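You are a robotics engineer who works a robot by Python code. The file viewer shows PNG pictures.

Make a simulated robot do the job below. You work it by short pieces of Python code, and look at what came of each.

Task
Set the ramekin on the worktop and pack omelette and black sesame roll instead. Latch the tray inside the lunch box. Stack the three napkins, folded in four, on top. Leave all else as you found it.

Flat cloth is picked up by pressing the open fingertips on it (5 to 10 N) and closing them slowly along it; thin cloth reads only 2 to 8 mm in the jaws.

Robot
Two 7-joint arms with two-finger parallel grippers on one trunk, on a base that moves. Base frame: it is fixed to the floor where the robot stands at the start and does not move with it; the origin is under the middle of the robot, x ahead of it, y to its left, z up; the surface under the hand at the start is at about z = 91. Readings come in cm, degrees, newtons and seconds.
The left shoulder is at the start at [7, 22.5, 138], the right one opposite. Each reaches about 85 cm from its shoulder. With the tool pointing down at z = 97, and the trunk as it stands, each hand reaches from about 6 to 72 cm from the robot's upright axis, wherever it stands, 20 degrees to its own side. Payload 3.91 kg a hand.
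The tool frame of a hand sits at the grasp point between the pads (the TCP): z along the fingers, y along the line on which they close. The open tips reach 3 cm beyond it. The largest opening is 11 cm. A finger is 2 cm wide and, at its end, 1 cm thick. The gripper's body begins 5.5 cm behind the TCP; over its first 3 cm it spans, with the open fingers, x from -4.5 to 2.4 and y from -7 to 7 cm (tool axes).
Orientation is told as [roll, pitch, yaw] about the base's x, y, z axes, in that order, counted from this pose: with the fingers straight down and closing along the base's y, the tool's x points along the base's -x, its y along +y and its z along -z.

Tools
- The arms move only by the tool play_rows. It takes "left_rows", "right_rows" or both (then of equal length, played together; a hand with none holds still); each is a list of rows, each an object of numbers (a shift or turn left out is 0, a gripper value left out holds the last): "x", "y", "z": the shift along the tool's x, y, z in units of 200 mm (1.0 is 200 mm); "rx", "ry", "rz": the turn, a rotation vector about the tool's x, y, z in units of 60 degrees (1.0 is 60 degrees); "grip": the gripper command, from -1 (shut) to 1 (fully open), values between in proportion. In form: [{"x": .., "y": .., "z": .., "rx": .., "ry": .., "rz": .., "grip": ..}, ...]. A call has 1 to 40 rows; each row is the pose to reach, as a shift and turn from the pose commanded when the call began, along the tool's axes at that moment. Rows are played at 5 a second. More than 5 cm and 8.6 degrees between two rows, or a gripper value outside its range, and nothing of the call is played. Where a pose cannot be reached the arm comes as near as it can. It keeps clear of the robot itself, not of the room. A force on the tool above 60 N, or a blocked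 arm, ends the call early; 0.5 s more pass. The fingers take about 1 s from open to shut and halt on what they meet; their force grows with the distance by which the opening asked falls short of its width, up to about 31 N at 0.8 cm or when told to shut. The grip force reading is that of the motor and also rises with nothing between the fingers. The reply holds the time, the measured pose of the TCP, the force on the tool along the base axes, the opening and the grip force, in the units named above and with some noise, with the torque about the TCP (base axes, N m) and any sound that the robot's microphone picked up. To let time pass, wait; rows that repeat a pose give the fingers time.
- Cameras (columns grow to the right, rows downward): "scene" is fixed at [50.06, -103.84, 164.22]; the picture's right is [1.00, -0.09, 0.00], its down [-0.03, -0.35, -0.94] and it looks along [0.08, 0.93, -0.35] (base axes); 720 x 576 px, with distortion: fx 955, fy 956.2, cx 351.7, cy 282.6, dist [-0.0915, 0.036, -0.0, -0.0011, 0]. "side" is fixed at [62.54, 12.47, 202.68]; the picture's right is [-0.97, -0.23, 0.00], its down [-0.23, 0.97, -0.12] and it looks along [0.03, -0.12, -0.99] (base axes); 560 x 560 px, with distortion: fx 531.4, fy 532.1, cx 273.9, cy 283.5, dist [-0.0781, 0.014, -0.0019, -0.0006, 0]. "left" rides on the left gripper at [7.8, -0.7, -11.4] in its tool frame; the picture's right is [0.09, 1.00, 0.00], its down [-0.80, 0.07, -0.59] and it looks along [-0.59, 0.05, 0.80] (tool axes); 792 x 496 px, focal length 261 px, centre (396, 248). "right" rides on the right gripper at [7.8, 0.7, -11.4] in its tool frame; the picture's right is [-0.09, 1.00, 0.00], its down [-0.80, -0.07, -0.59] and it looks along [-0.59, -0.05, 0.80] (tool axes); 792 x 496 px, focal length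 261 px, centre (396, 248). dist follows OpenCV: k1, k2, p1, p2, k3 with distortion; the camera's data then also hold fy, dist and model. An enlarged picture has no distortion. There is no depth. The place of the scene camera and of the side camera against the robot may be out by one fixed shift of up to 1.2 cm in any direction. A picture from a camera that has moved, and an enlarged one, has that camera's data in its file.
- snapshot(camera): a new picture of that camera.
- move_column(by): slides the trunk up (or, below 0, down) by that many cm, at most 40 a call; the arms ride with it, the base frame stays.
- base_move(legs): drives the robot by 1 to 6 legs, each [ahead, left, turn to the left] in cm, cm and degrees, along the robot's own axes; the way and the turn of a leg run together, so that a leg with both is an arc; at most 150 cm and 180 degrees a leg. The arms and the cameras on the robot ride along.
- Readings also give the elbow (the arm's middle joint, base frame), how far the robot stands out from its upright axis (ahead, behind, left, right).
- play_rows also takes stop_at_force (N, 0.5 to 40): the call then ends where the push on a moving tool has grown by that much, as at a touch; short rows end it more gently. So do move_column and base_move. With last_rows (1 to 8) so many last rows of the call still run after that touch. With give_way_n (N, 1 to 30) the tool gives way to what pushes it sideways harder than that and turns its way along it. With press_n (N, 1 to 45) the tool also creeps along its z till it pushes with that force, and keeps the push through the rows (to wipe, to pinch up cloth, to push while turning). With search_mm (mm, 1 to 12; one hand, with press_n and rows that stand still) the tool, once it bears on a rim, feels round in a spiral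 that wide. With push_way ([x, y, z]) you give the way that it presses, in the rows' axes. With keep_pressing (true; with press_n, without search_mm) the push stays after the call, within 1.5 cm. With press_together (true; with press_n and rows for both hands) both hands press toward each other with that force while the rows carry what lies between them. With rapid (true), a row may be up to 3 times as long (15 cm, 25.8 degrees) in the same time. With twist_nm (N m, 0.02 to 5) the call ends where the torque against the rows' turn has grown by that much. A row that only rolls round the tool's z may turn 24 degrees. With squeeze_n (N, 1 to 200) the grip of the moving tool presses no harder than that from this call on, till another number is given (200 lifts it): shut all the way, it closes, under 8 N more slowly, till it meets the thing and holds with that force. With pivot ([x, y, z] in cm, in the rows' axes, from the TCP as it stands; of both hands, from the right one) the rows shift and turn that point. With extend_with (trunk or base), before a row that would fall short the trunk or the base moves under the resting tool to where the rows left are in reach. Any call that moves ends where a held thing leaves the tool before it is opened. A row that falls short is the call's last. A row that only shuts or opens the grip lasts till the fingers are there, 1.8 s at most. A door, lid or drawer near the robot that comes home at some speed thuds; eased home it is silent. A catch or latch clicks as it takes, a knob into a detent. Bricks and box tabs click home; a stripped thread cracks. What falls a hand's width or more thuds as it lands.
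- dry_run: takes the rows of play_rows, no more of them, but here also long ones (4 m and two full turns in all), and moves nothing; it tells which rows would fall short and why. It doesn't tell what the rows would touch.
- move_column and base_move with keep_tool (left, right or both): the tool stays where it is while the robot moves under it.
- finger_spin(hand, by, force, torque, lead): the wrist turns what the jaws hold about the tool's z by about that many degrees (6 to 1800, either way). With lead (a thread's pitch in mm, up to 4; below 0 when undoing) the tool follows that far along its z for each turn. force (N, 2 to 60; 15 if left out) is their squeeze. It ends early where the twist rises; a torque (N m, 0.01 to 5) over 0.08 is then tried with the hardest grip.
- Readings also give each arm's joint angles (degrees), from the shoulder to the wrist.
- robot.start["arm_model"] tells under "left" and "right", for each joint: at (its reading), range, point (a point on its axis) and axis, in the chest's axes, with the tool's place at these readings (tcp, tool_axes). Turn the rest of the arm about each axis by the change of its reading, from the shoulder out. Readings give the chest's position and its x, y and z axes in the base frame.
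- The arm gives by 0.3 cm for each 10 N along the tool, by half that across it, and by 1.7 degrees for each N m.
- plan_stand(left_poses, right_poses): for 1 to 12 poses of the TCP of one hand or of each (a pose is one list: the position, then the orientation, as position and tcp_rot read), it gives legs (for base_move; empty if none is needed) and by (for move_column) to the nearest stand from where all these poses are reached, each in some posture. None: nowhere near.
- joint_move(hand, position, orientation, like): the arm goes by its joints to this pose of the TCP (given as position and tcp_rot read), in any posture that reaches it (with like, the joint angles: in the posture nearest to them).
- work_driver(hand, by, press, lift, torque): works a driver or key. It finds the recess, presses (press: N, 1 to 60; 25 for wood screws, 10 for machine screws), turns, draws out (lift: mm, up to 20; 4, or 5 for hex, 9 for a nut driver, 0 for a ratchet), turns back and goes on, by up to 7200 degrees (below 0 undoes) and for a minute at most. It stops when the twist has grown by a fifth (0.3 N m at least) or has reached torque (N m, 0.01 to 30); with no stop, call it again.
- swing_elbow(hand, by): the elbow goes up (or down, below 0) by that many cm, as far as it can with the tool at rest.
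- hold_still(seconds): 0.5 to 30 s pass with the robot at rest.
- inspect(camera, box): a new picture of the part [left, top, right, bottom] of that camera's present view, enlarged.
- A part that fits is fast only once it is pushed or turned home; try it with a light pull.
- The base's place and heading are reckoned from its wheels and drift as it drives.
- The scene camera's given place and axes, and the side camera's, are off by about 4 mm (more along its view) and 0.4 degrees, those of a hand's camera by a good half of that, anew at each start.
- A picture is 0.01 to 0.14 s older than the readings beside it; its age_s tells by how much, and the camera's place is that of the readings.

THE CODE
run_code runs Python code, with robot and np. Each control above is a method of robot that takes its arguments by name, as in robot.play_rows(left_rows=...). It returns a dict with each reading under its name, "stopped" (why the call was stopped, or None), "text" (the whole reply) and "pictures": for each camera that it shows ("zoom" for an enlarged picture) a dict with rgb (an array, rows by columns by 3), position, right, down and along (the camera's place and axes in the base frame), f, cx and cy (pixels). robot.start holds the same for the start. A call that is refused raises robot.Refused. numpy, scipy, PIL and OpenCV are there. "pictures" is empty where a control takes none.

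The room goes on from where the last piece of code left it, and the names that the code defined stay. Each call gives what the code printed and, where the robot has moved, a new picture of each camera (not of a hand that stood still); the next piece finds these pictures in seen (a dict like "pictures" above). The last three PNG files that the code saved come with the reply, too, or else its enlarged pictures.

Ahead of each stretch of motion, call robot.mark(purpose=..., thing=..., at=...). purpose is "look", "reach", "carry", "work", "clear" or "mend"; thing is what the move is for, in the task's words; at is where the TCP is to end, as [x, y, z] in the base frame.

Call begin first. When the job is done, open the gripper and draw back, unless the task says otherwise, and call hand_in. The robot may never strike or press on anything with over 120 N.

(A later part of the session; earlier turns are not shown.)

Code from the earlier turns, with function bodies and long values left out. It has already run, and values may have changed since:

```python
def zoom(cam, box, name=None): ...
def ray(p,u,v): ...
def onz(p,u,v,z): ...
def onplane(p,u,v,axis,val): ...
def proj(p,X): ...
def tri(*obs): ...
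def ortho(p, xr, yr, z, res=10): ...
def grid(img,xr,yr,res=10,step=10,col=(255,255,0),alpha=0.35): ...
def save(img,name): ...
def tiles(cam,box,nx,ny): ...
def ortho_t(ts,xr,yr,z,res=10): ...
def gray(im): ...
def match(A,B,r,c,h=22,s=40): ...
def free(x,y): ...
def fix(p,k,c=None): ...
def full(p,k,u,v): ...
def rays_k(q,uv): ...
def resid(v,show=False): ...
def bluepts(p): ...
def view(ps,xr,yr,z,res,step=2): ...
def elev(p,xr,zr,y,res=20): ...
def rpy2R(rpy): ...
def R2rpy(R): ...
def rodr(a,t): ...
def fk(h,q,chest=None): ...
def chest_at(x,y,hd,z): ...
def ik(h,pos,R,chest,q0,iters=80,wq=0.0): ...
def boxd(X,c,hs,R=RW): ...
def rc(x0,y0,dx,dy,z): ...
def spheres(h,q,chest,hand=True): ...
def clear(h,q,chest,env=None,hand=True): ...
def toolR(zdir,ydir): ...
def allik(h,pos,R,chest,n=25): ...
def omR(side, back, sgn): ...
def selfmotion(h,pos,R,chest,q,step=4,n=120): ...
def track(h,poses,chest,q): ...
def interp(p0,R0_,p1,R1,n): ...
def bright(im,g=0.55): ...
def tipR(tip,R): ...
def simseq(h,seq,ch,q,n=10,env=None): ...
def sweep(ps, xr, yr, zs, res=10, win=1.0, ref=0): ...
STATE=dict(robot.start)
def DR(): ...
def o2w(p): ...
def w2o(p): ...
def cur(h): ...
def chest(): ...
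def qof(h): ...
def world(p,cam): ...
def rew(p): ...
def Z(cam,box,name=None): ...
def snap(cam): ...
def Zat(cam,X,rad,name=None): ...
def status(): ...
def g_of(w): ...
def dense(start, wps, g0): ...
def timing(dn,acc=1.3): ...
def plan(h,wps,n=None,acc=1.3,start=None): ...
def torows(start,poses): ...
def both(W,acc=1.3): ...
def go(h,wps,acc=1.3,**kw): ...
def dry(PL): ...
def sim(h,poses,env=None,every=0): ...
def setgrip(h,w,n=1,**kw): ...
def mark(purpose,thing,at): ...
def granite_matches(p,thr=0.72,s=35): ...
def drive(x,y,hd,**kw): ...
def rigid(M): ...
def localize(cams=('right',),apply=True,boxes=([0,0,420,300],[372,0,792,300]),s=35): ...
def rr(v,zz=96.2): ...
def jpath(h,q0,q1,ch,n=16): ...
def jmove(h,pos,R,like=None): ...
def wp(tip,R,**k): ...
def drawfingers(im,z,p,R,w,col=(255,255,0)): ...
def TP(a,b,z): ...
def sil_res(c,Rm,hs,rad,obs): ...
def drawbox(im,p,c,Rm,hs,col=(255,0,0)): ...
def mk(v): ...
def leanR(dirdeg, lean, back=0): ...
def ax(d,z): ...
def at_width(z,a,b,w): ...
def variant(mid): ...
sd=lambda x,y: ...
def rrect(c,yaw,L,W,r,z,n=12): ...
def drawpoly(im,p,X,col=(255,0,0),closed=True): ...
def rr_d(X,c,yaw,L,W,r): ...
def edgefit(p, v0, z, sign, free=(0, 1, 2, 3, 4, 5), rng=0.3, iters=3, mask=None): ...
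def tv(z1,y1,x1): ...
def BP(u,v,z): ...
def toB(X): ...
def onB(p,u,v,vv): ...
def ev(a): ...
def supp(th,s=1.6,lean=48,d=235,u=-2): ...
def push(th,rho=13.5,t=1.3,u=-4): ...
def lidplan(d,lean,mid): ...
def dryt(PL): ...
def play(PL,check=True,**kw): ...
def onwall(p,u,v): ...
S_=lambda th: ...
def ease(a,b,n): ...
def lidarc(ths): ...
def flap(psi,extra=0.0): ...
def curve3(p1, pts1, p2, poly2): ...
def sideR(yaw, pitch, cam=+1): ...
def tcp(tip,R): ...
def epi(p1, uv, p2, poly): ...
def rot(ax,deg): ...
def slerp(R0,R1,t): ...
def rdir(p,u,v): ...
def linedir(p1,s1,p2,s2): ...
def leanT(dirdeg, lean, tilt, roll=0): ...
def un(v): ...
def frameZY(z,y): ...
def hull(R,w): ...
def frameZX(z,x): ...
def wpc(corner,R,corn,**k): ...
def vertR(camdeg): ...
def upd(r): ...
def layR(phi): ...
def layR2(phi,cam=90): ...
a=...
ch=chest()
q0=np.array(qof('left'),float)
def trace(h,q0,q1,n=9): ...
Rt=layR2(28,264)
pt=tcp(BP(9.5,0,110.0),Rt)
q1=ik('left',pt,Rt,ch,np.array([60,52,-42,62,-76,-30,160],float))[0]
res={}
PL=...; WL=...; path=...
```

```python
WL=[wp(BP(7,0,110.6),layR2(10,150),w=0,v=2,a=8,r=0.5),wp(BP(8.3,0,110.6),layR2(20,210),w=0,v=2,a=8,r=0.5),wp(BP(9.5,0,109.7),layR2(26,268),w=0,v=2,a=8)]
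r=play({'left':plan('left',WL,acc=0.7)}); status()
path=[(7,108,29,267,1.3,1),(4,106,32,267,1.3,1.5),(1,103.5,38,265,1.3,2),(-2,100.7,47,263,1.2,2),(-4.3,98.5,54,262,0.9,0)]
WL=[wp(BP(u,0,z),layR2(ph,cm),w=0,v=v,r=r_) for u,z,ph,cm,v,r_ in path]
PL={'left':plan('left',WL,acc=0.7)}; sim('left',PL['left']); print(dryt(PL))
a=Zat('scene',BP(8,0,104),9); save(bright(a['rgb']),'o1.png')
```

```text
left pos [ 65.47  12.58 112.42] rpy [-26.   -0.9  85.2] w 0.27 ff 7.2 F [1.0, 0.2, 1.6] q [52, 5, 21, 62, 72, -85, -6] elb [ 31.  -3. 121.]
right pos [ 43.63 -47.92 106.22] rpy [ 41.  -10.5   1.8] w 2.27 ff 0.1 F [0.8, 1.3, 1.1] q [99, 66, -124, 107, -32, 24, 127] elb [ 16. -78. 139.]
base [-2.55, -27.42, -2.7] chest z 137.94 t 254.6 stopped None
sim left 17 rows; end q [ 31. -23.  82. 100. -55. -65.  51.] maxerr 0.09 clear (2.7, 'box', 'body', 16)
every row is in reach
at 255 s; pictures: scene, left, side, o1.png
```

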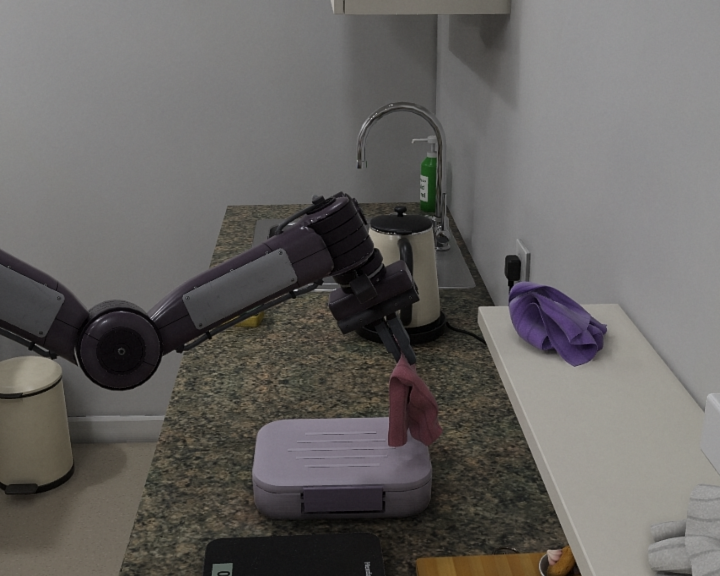

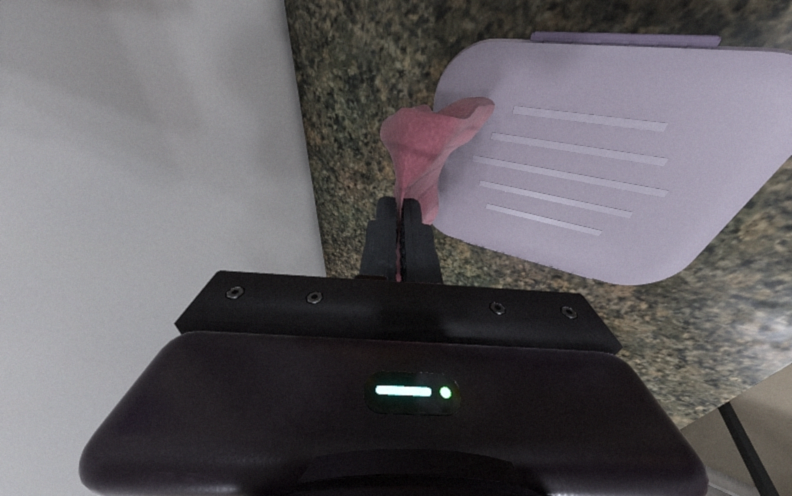

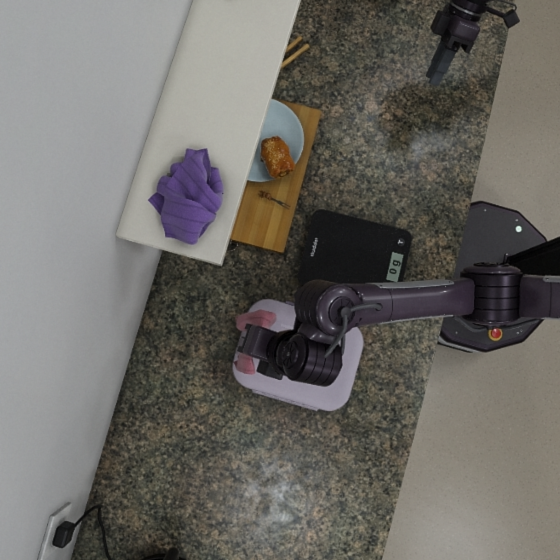

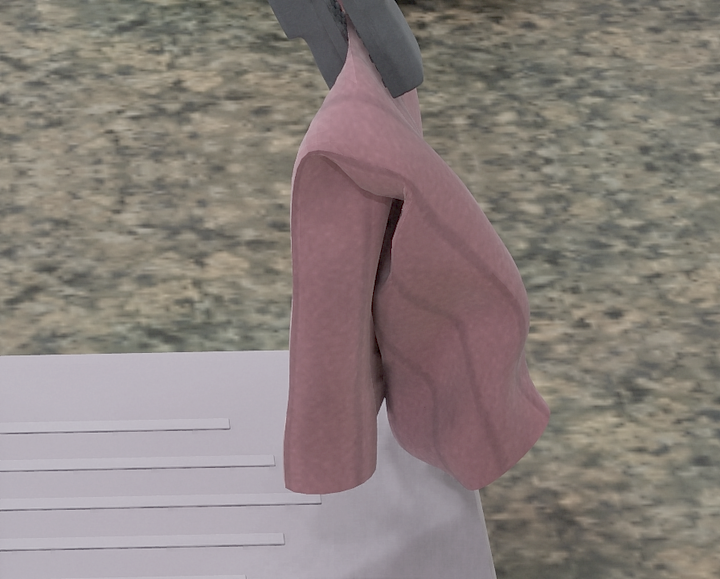

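```python
mark('carry','pink napkin',PL['left'][-1][0])
r=play(PL); status()
a=Zat('scene',BP(0,0,99),12); b=Zat('side',BP(0,0,98),12); save(a['rgb'],'o1.png'); save(b['rgb'],'o2.png')
```

```text
left pos [ 50.7   13.55 100.21] rpy [-53.8  -6.3  82.3] w 0.27 ff 7.3 F [1.9, -1.0, 1.6] q [10, -10, 58, 99, -57, -50, 79] elb [ 12.  -9. 109.]
right pos [ 43.61 -47.94 106.22] rpy [ 41.  -10.5   1.8] w 2.27 ff 0.1 F [1.9, 0.9, 0.4] q [99, 66, -124, 107, -32, 24, 127] elb [ 17. -77. 139.]
base [-2.55, -27.42, -2.7] chest z 138.02 t 261.8 stopped None
at 262 s; pictures: scene, left, side, o1.png, o2.png
```

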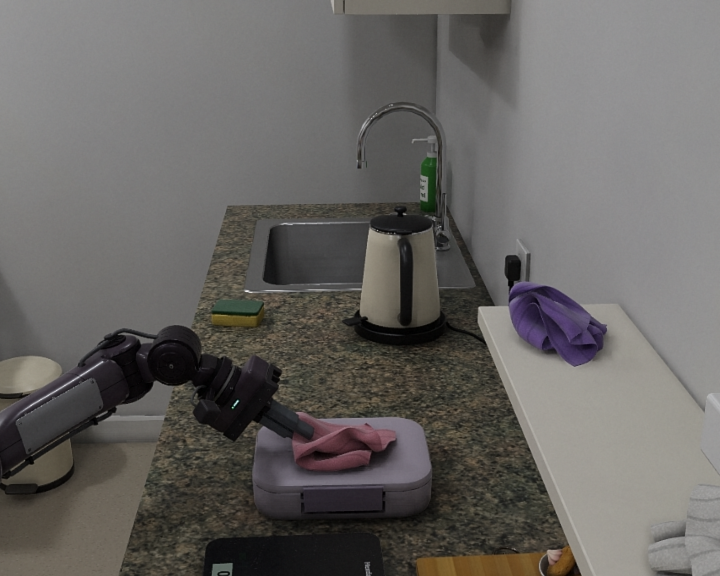

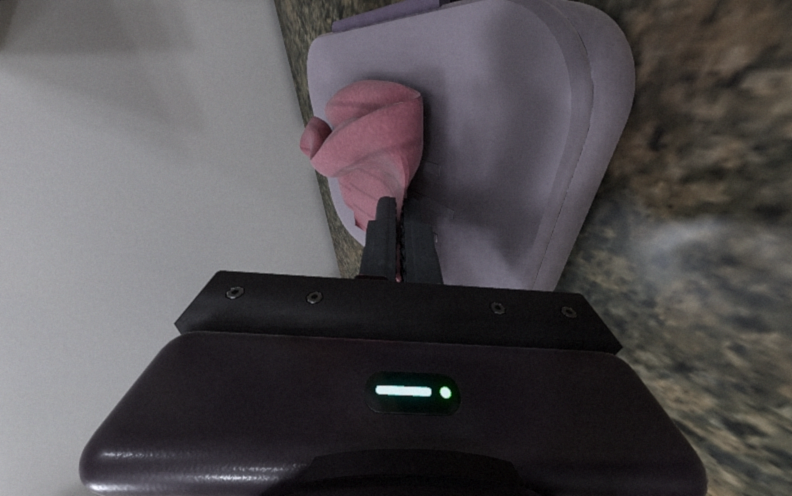

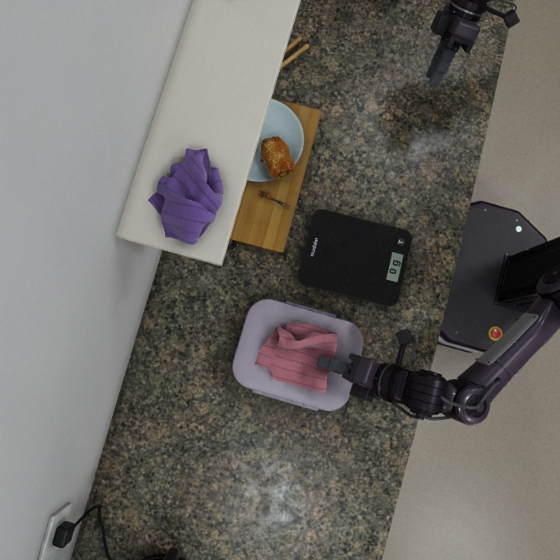

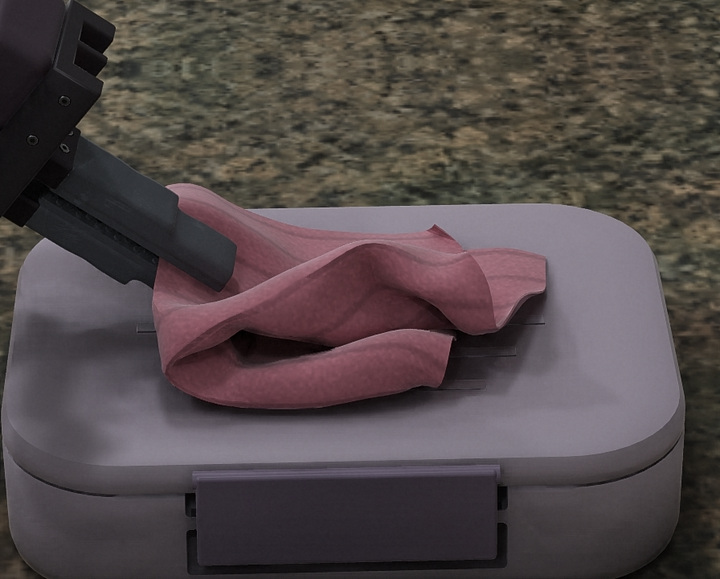

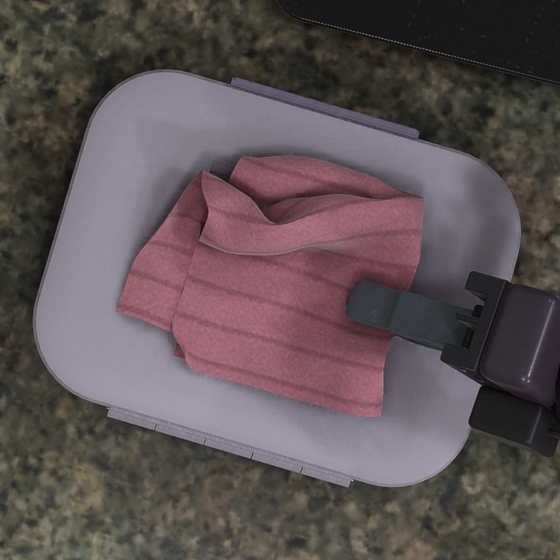

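```python
RHq=leanT(90,8,10)
WL=[wp(BP(-2,0,103),layR2(45,255),w=0,v=2,r=3),wp(BP(-1,-2,113),layR2(32,225),w=0,v=2.5,a=8,r=4),wp([53,-6,122],layR2(25,160),w=0,v=2.5,a=8,r=5),wp([47,-27,131],RHq,w=0,v=2.5,a=8)]
WR=[wp([46,-44,116],leanR(270,100),w=3,v=2.5)]
PL=both({'left':WL,'right':WR},acc=0.8)
print(len(PL['left'])); sim('left',PL['left'],every=4); sim('right',PL['right'],every=8); print(dryt(PL))
```

```text
27
0 [ 51.1  13.5 100.9] [ 10.  -9.  57. 100. -57. -53.  80.] 0.0 (3.1, 'box', 'body')
4 [ 53.8  12.7 108.4] [ 27.  -4.  56.  99. -80. -80.  89.] 0.0 (11.4, 'box', 'body')
8 [ 54.3   8.9 116.7] [  50.  -18.   65.  102.  -79. -115.   50.] 0.0 (18.2, 'shelf', 'body')
12 [ 52.9   0.8 121.1] [  30.  -12.   25.  116.  -25. -115.    2.] 0.0 (17.8, 'top', 'upper')
16 [ 51.3  -7.7 125.5] [  20.   10.  -11.  123.   26. -115.  -38.] 5.3 (17.2, 'top', 'upper')
20 [ 49.1 -16.4 129.4] [  11.   13.  -23.  131.   32. -115.  -55.] 14.9 (18.7, 'top', 'upper')
24 [ 46.9 -24.8 133.1] [   5.   16.  -30.  137.   31. -115.  -68.] 22.9 (20.6, 'top', 'upper')
sim left 27 rows; end q [   4.   17.  -31.  138.   31. -115.  -70.] maxerr 24.64 clear (3.1, 'box', 'body', 0)
0 [ 43.6 -47.9 106.3] [  99.   66. -124.  107.  -32.   24.  126.] 0.0 (12.8, 'micro', 'j5')
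8 [ 44.3 -47.6 109.1] [  94.   73. -124.  107.  -13.   33.  106.] 0.0 (11.7, 'micro', 'j5')
16 [ 45.2 -47.3 112.3] [  82.   70. -122.   99.   16.   51.   92.] 0.0 (9.4, 'micro', 'j6')
24 [ 45.9 -47.  115.3] [  64.   60. -106.   83.   43.   70.   93.] 0.0 (7.6, 'micro', 'j6')
sim right 27 rows; end q [  62.   59. -103.   81.   45.   71.   93.] maxerr 0.02 clear (7.5, 'micro', 'j6', 25)
left hand would fall short: row 9, 10, 11, 12, 13, 14, 15, 16, 17, 18, 19, 20, 21, 22, 23, 24, 25, 26, 27 (row 9: the arm would meet the robot's body; short by 2.2 cm and 8.0 degrees; another posture of the arm reaches the last pose; with extend_with the robot looks for a place from which the rows are in reach)
at 262 s; pictures: scene, side
```

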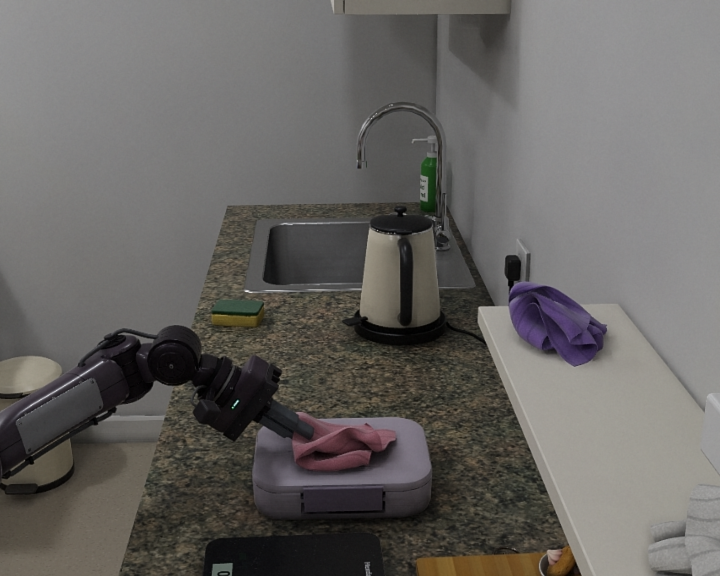

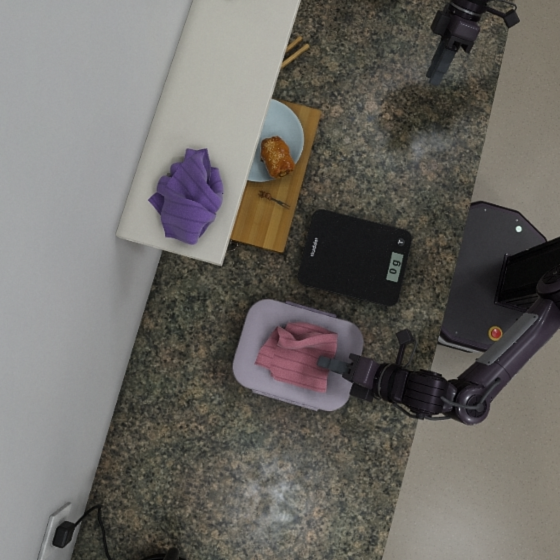

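```python
ch=chest()
Ra=layR2(54,262); pa=tcp(BP(-3,0,111),Ra)
qa=ik('left',pa,Ra,ch,np.array(qof('left'),float))[0]; print(qa.round())
for tip,Rb in (([47,-27,128],leanT(90,8,10)),([47,-25,126],leanT(90,12,20))):
    qb=ik('left',tcp(tip,Rb),Rb,ch,np.array([130,45,-115,105,-65,30,60],float))[0]; print(qb.round())
    trace('left',qa,qb)
```

```text
[ 23.  -3.  58. 107. -84. -65. 110.]
[ 132.   21. -108.   99.  -71.   30.   82.]
0.0 [ 54.5  13.3 111. ] z [ 0.81 -0.04 -0.59] cam -98 (13.5, 'box', 'body')
0.12 [ 63.8  -1.3 130.6] z [ 0.91 -0.33 -0.25] cam -116 (18.4, 'shelf', 'body')
0.25 [ 62.  -17.7 146.3] z [ 0.78 -0.63 -0.03] cam -131 (23.5, 'scale', 'upper')
0.38 [ 53.8 -32.4 153.5] z [ 0.53 -0.85 -0.04] cam -153 (27.3, 'box', 'upper')
0.5 [ 45.  -42.7 151.9] z [ 0.31 -0.92 -0.23] cam 120 (32.9, 'box', 'upper')
0.62 [ 40.  -47.  144.5] z [ 0.2  -0.84 -0.51] cam 81 (36.4, 'shelf', 'upper')
0.75 [ 39.9 -45.  136. ] z [ 0.18 -0.63 -0.75] cam 76 (34.4, 'shelf', 'body')
0.88 [ 43.2 -37.7 130. ] z [ 0.19 -0.37 -0.91] cam 80 (29.2, 'shelf', 'body')
1.0 [ 47. -27. 128.] z [ 0.17 -0.14 -0.98] cam 89 (25.3, 'shelf', 'body')
[ 131.   32. -108.  113.  -65.   15.   85.]
0.0 [ 54.5  13.3 111. ] z [ 0.81 -0.04 -0.59] cam -98 (13.5, 'box', 'body')
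0.12 [ 63.4   0.4 131.3] z [ 0.93 -0.27 -0.25] cam -113 (18.9, 'top', 'upper')
0.25 [ 61.8 -14.8 147.4] z [ 0.84 -0.54 -0.03] cam -124 (23.3, 'box', 'upper')
0.38 [ 54.3 -29.  154.9] z [ 0.65 -0.76  0.  ] cam -139 (27.0, 'box', 'upper')
0.5 [ 46.4 -39.5 153.6] z [ 0.48 -0.87 -0.15] cam 104 (32.5, 'box', 'upper')
0.62 [ 41.9 -44.2 146.3] z [ 0.39 -0.83 -0.4 ] cam 73 (36.9, 'shelf', 'upper')
0.75 [ 41.8 -42.6 137.3] z [ 0.37 -0.67 -0.64] cam 73 (35.5, 'shelf', 'body')
0.88 [ 44.4 -35.6 130.1] z [ 0.37 -0.44 -0.82] cam 78 (30.3, 'shelf', 'body')
1.0 [ 47. -25. 126.] z [ 0.33 -0.21 -0.92] cam 86 (26.0, 'shelf', 'body')
at 262 s; pictures: none, as the robot has not moved
```

```python
RHq=leanT(90,12,15)
var={}
for k,(ph1,z1,ph2,y2) in enumerate([(58,110,58,-8),(62,110,65,-10),(55,108,55,-12),(65,112,70,-5),(58,109,50,-14)]):
    WL=[wp(BP(-2,0,104),layR2(56,245),w=0,v=2,a=8,r=2),wp([56,7,z1],layR2(ph1,165),w=0,v=2.5,a=8,r=3),wp([54,y2,z1+2],layR2(ph2,90),w=0,v=2.5,a=8,r=4),wp([50,-22,118],leanT(90,10,35),w=0,v=2.5,a=8,r=4),wp([47,-27,128],RHq,w=0,v=2.5,a=8)]
    PL={'left':plan('left',WL,acc=0.9)}; var[k]=WL
    print(k,len(PL['left']),dryt(PL)[:170] if len(PL['left'])<=40 else 'long')
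sim('left',plan('left',var[0],acc=0.9),every=5)
```

```text
0 35 every row is in reach
1 34 left hand would fall short: row 30, 31, 32, 33, 34 (row 30: joint 6 at its end (1 is at the shoulder); short by 1.0 cm and 2.0 degrees; another posture of the arm reaches
2 34 left hand would fall short: row 28, 30, 31, 32, 33, 34 (row 28: the arm would meet the robot's body; short by 2.5 cm and 4.0 degrees; another posture of the arm reaches t
3 36 every row is in reach
4 33 every row is in reach
0 [ 51.   13.5 101. ] [ 10. -10.  57. 100. -57. -51.  78.] 0.0 (3.0, 'box', 'body')
5 [ 53.1  11.8 107.1] [  7.  -2.  47. 106. -58. -50.  61.] 0.0 (8.5, 'box', 'body')
10 [ 53.3   8.8 110. ] [ -0.   6.  35. 113. -53. -48.  35.] 0.0 (12.2, 'box', 'cam')
15 [ 53.    3.6 112.1] [ -7.  16.  22. 120. -44. -49.   7.] 0.0 (14.7, 'box', 'body')
20 [ 51.9  -4.2 113.1] [ -9.  31.   1. 127. -23. -55. -24.] 0.0 (16.0, 'box', 'body')
25 [ 49.9 -14.6 117. ] [  6.  -2.   1. 128. -53. -86. -37.] 0.0 (19.4, 'top', 'upper')
30 [ 47.5 -23.4 124.6] [  22.   -8.  -20.  123.    0. -115.  -68.] 1.1 (17.2, 'top', 'upper')
sim left 35 rows; end q [  24.  -23.  -14.  120.  -13. -115.  -61.] maxerr 6.99 clear (3.0, 'box', 'body', 0)
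at 262 s; pictures: scene, side
```

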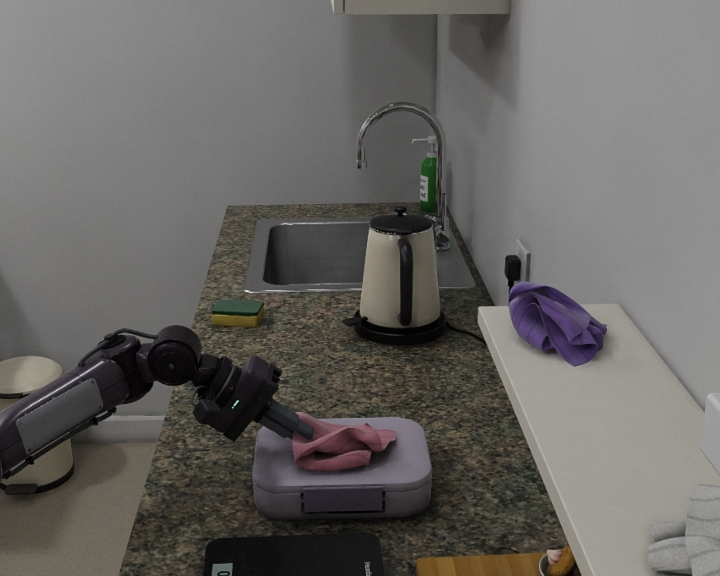

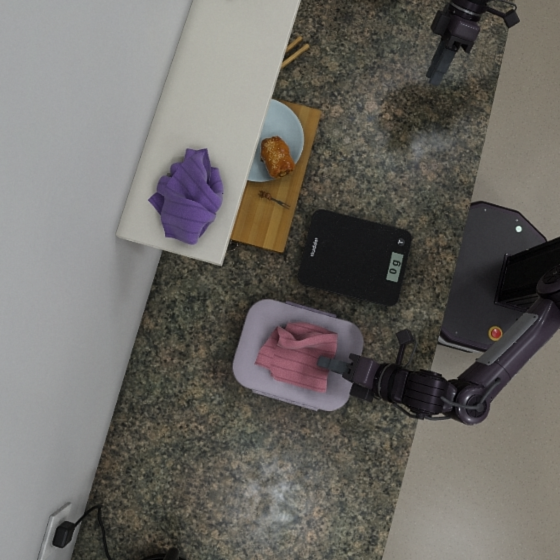

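```python
WL=[wp(BP(-2,0,104),layR2(56,245),w=0,v=2,a=8,r=2),wp([56,7,110.5],layR2(58,165),w=0,v=2.5,a=8,r=3),wp([53,-14,114],leanT(90,22,56),w=0,v=2.5,a=8)]
PL={'left':plan('left',WL,acc=0.9)}; sim('left',PL['left'])
mark('mend','pink napkin',[47,-27,131])
r=play(PL); status()
if qof('left')[2]>-70 and qof('left')[2]<15:
    r=upd(robot.swing_elbow(hand='left',by=28)); status()
```

```text
sim left 24 rows; end q [  1.  26.   2. 127. -54. -45. -20.] maxerr 0.02 clear (3.0, 'box', 'body', 0)
left pos [ 50.72 -12.94 115.54] rpy [  57.8  -11.9 -108.5] w 0.27 ff 7.7 F [0.5, 1.3, -0.7] q [1, 27, 2, 127, -54, -45, -19] elb [  9.   8. 111.]
right pos [ 43.62 -47.95 106.23] rpy [ 41.  -10.5   1.8] w 2.27 ff 0.1 F [1.5, -0.1, -0.6] q [99, 66, -124, 107, -32, 24, 127] elb [ 17. -77. 139.]
base [-2.55, -27.42, -2.7] chest z 138.0 t 267.7 stopped None
left pos [ 50.75 -12.98 115.48] rpy [  57.9  -12.  -108.5] w 0.27 ff 7.7 F [1.5, 3.8, 1.3] q [87, 74, -107, 129, -13, -32, 18] elb [ 17.  23. 137.]
right pos [ 43.64 -47.92 106.22] rpy [ 41.  -10.5   1.8] w 2.27 ff 0.1 F [1.2, 0.4, 0.4] q [99, 66, -124, 107, -32, 24, 127] elb [ 17. -78. 139.]
base [-2.55, -27.42, -2.7] chest z 137.97 t 271.0 stopped None
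at 271 s; pictures: scene, left, side
```

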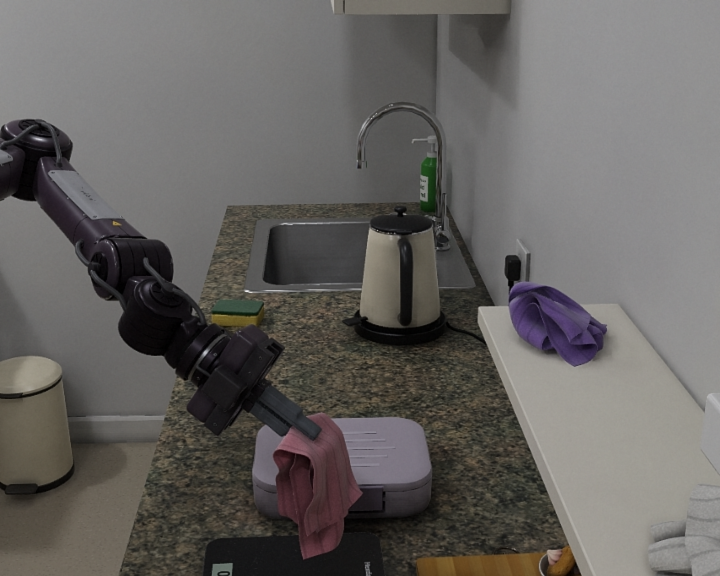

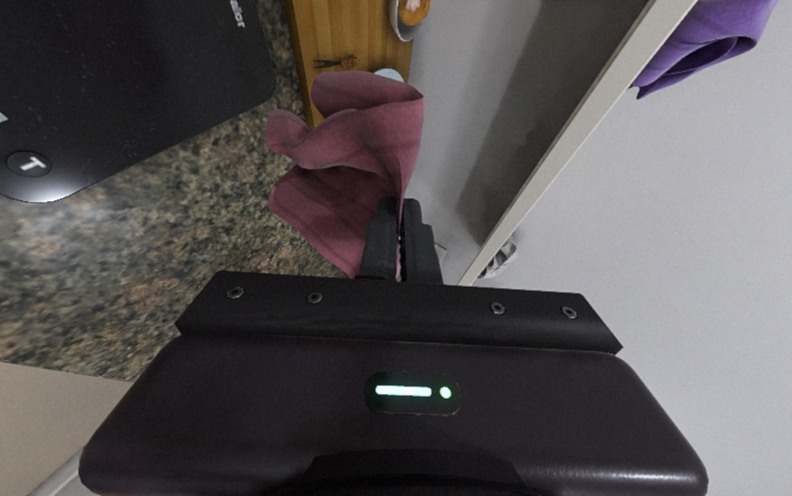

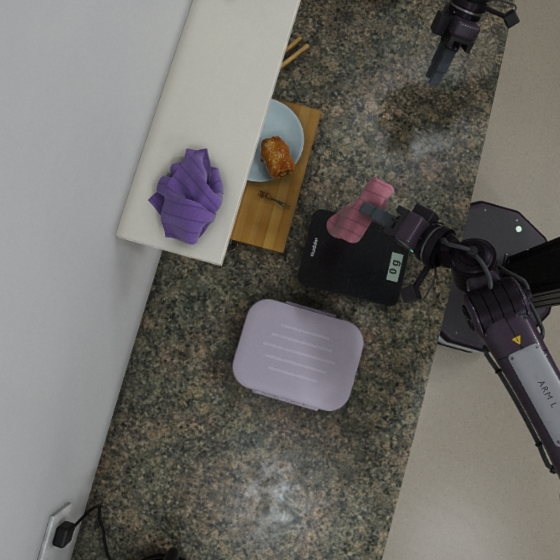

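```python
RHq=leanT(90,14,8)
PL=both({'left':[wp([47,-28,133],RHq,w=0,v=2.5,a=7)],'right':[wp([46.5,-41,118],leanR(270,105),w=3,v=2.5,a=8)]},acc=0.9)
sim('left',PL['left']); sim('right',PL['right'])
mark('mend','pink napkin',[47,-35,120])
r=play(PL); status()
X=[47,-32,124]
a=Zat('scene',X,8); d=Zat('right',X,9); b=Zat('side',X,9)
save(bright(a['rgb']),'o1.png'); save(bright(d['rgb']),'o2.png'); save(b['rgb'],'o3.png')
```

```text
sim left 15 rows; end q [125.  24. -92.  92. -84.  29.  75.] maxerr 0.02 clear (19.8, 'scale', 'body', 0)
sim right 15 rows; end q [  61.   56. -102.   82.   51.   68.   98.] maxerr 0.02 clear (9.8, 'micro', 'j5', 13)
left pos [ 46.63 -27.34 135.85] rpy [  8.4 -13.9 -92.2] w 0.27 ff 7.2 F [2.0, 3.2, -0.6] q [134, 24, -104, 95, -73, 36, 79] elb [ 27.   4. 157.]
right pos [ 46.49 -44.03 117.2 ] rpy [179.3 -75.1 -89.7] w 2.87 ff 0.0 F [1.0, 3.9, 1.8] q [61, 56, -103, 83, 50, 68, 96] elb [ 19. -75. 129.]
base [-2.55, -27.42, -2.7] chest z 137.95 t 275.3 stopped None
at 276 s; pictures: scene, right, left, side, o1.png, o2.png, o3.png
```

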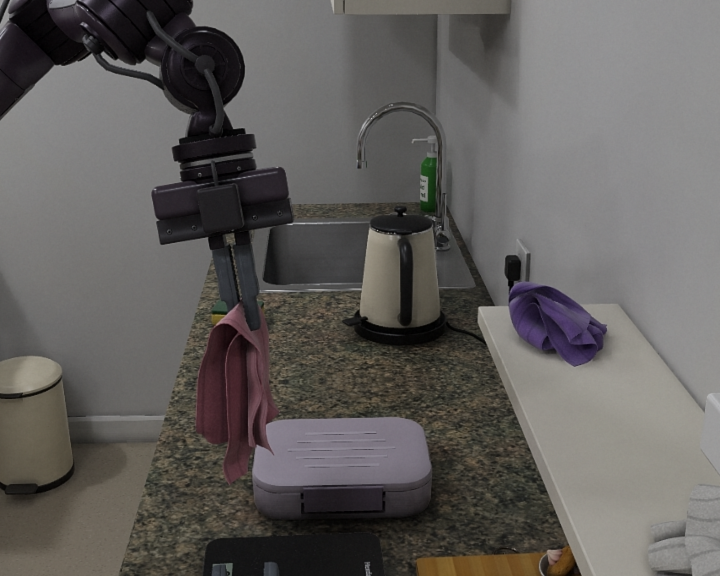

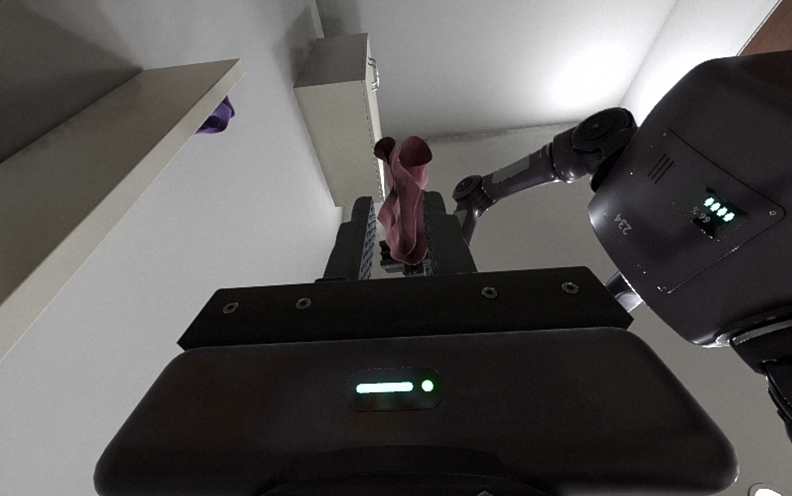

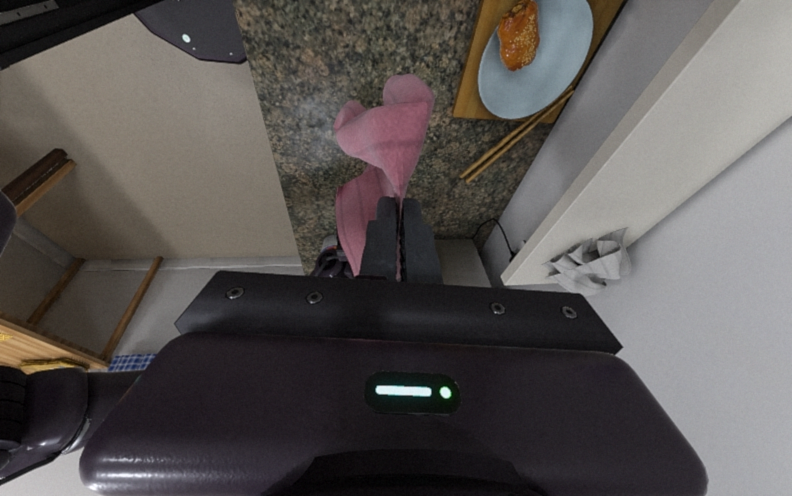

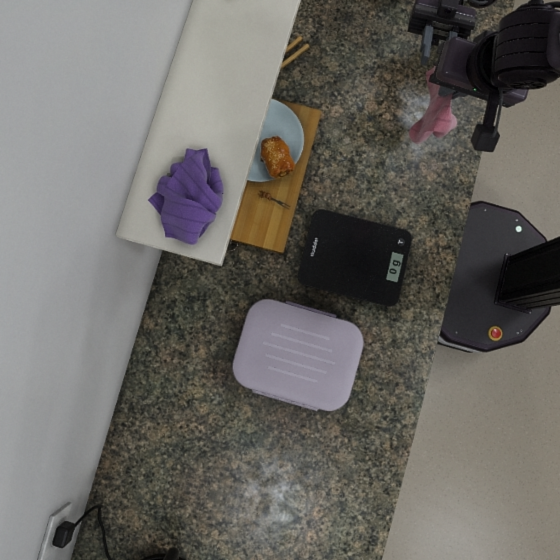

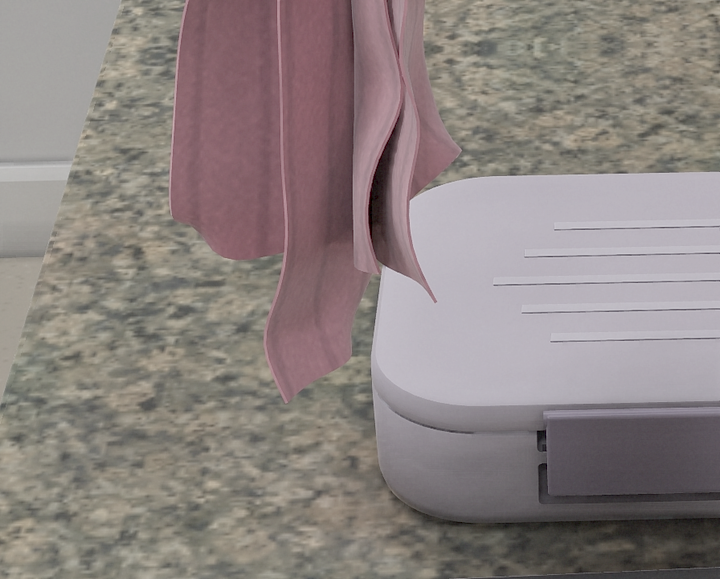

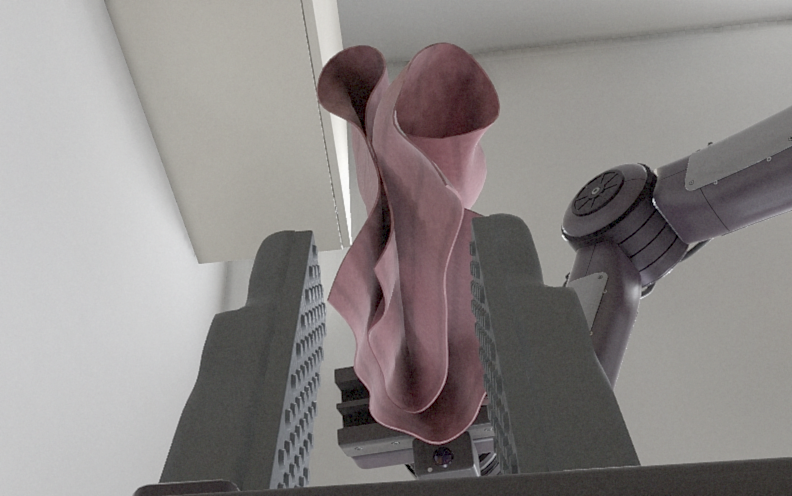

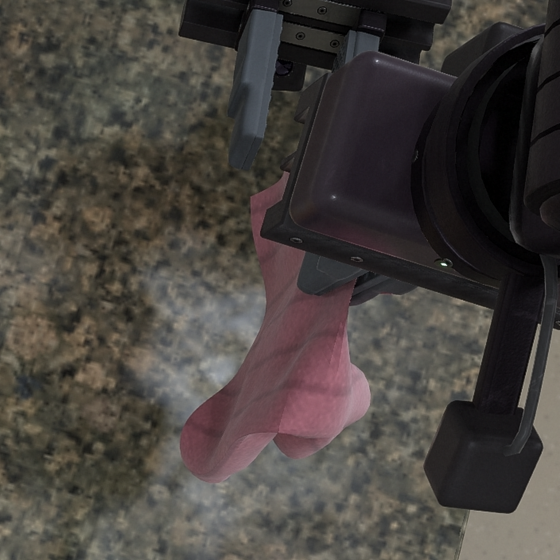

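```python
K,e=tri((a,286,402),(d,447,184)); print(K,e)
for uv in [(275,372),(264,338),(277,295),(286,240)]:
    print('up',epi(a,uv,d,[(447,184),(458,196),(464,210),(455,240),(447,270),(447,330),(447,375)])[:2])
for uv in [(315,382),(350,358),(355,320),(368,275)]:
    print('bot',epi(a,uv,d,[(447,184),(437,168),(420,150),(403,135),(394,118),(396,95)])[:2])
print('others',tri((a,436,302),(d,328,300)),tri((a,357,270),(d,374,268)))
```

```text
[ 44.94 -33.98 121.5 ] [0.13 0.13]
up (array([ 44.6 , -34.07, 122.41]), np.float64(0.0))
up (array([ 44.44, -33.39, 122.97]), np.float64(0.11))
up (array([ 44.62, -32.21, 123.46]), np.float64(0.0))
up (array([ 44.81, -30.74, 124.16]), np.float64(0.0))
bot (array([ 45.48, -32.99, 121.4 ]), np.float64(0.0))
bot (array([ 46.3 , -31.64, 121.21]), np.float64(0.0))
bot (array([ 46.43, -30.58, 121.66]), np.float64(0.0))
bot (array([ 46.66, -29.31, 122.22]), np.float64(0.1))
others (array([ 48.77, -35.08, 124.72]), array([0.19, 0.19])) (array([ 47.09, -33.65, 124.86]), array([0.42, 0.42]))
at 276 s; pictures: none, as the robot has not moved
```

```python
RRg=frameZY([0.47,0.86,0.17],[-0.87,0.49,-0.08]); print(RRg.round(2))
tipK=K+2.4*un([0.5,0.86,-0.03])+[-0.1,0,0.85]
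PL={'right':plan('right',[wp(tipK-6*RRg[:,2]+[0,0,0.2],RRg,w=2.4,v=2,r=2),wp(tipK,RRg,w=2.4,v=1.2)])}
sim('right',PL['right'])
r=play(PL); status()
a=Zat('scene',tipK,6); d=Zat('right',tipK,5)
save(bright(a['rgb']),'o1.png'); save(bright(d['rgb']),'o2.png')
```

```text
[[ 0.15 -0.87  0.47]
 [ 0.11  0.49  0.87]
 [-0.98 -0.08  0.17]]
sim right 10 rows; end q [  77.   63. -118.  119.   38.   16.   63.] maxerr 0.01 clear (10.7, 'micro', 'j5', 0)
left pos [ 46.6  -27.25 135.86] rpy [  8.4 -13.9 -92.2] w 0.27 ff 7.2 F [1.5, 1.9, 0.3] q [134, 24, -104, 95, -73, 36, 79] elb [ 27.   4. 157.]
right pos [ 44.6  -34.43 121.82] rpy [-154.2  -78.9 -144.3] w 2.58 ff 0.1 F [0.9, 0.9, 2.7] q [76, 63, -117, 119, 37, 17, 63] elb [ 17. -77. 133.]
base [-2.55, -27.42, -2.7] chest z 138.03 t 278.4 stopped None
at 278 s; pictures: scene, right, side, o1.png, o2.png
```

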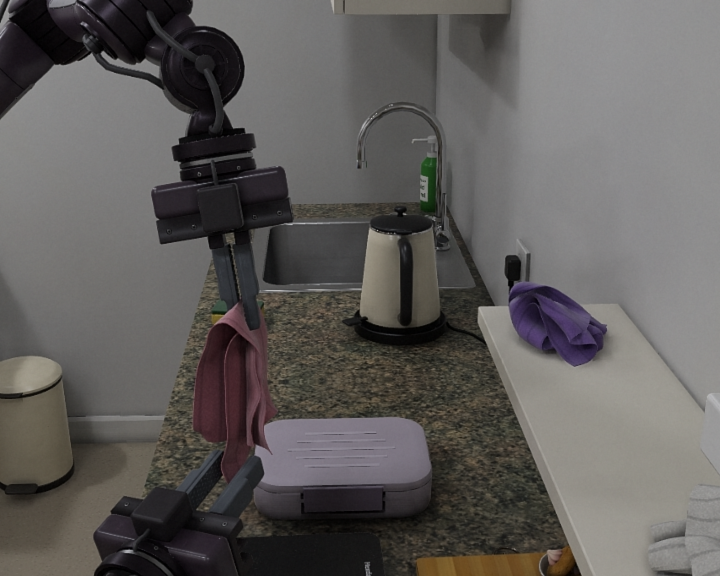

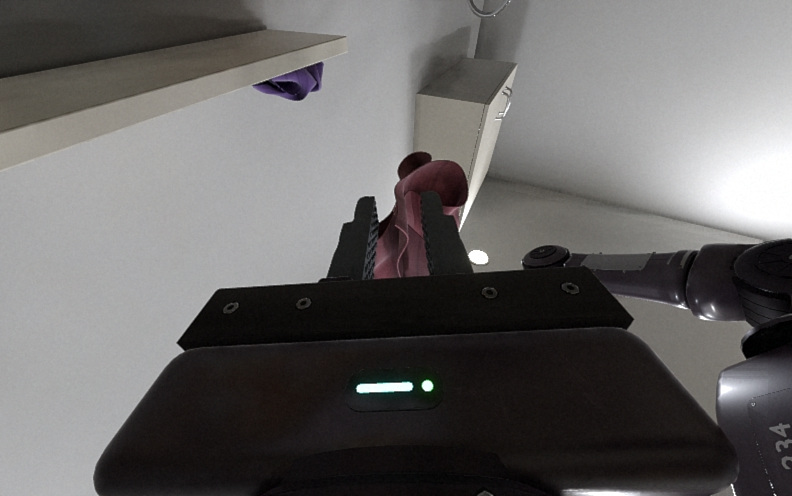

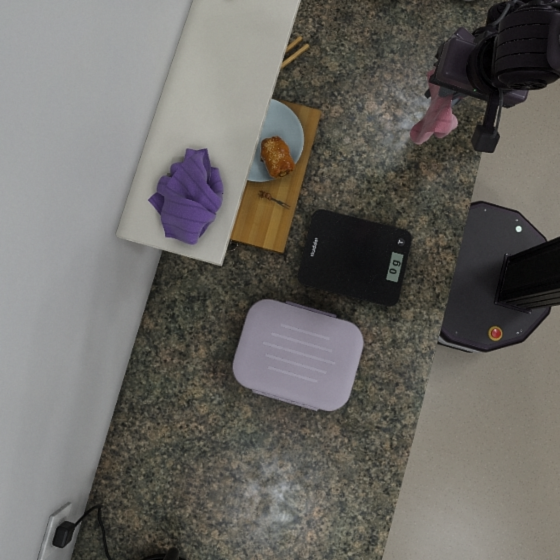

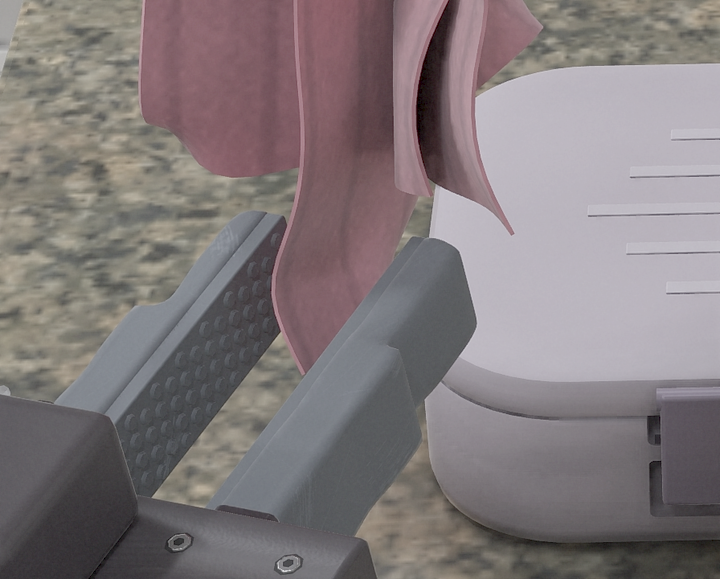

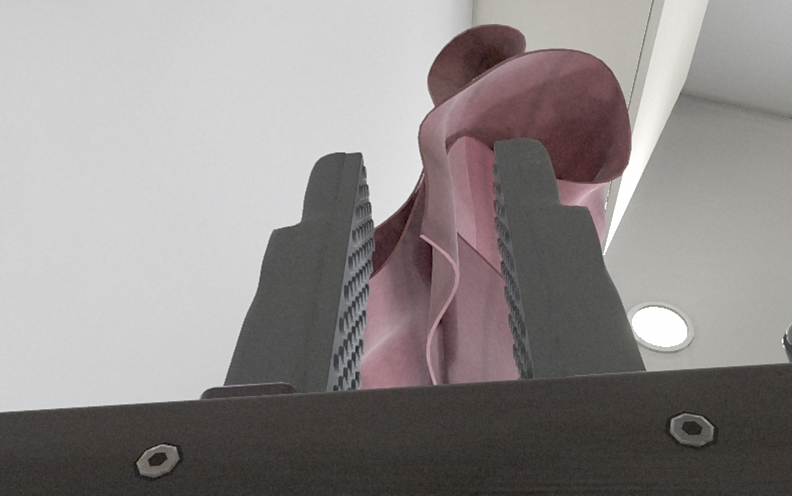

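```python
pR,RR=cur('right')
X,e=tri((d,421,236),(snap('side'),0,0)) if False else (K,0); cornR=RR.T@(K-pR); print(cornR)
r=setgrip('right',0,n=1); print(STATE['right_width'],STATE['right_finger_force'])
pL,RL=cur('left'); tL=pL+3*RL[:,2]; tR=pR+3*RR[:,2]
# hands draw apart so the cloth falls beside the right fingers
PL=both({'left':[wp(tL+[0,3,-4],leanT(90,22,8),w=0,v=2)],'right':[wp(tR+[0,-3.5,4],leanR(245,75),w=0,v=2,a=8)]})
r=play(PL)
r=setgrip('left',3,n=1)
RRh=leanT(250,22,12)
WL=[wp(tL+[0,9,-1],leanT(90,35,5),w=3,v=2.5,r=3),wp([47,-14,129],leanR(90,60),w=3,v=2.5)]
WR=[wp([45,-40,139],RRh,w=0,v=2.5,a=7)]
PL=both({'left':WL,'right':WR}); sim('left',PL['left']); sim('right',PL['right'])
r=play(PL); status()
X=[45,-37,120]
a=Zat('scene',[45,-38,124],11); b=Zat('side',X,12); c=Zat('left',X,14)
save(a['rgb'],'o1.png'); save(b['rgb'],'o2.png'); save(c['rgb'],'o3.png')
```

```text
[ 0.42 -0.05  0.5 ]
0.18 31.2
sim left 9 rows; end q [ 115.   73. -106.  106.  -44.   52.   63.] maxerr 0.01 clear (21.2, 'shelf', 'body', 8)
sim right 9 rows; end q [139.  47. -98. 108. -76.  33.  87.] maxerr 0.0 clear (23.2, 'micro', 'j5', 0)
left pos [ 47.03 -11.5  130.49] rpy [  0.5 -59.9 -90.5] w 2.97 ff 0.1 F [0.0, 5.1, 1.7] q [113, 73, -104, 106, -44, 51, 63] elb [ 17.  22. 142.]
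right pos [ 44.   -40.89 141.63] rpy [-12.4 -25.3  75. ] w 0.18 ff 30.8 F [0.7, 0.5, 0.2] q [143, 47, -103, 108, -73, 35, 88] elb [ 17. -71. 155.]
base [-2.55, -27.42, -2.7] chest z 137.95 t 285.2 stopped None
at 286 s; pictures: scene, right, left, side, o1.png, o2.png, o3.png
```

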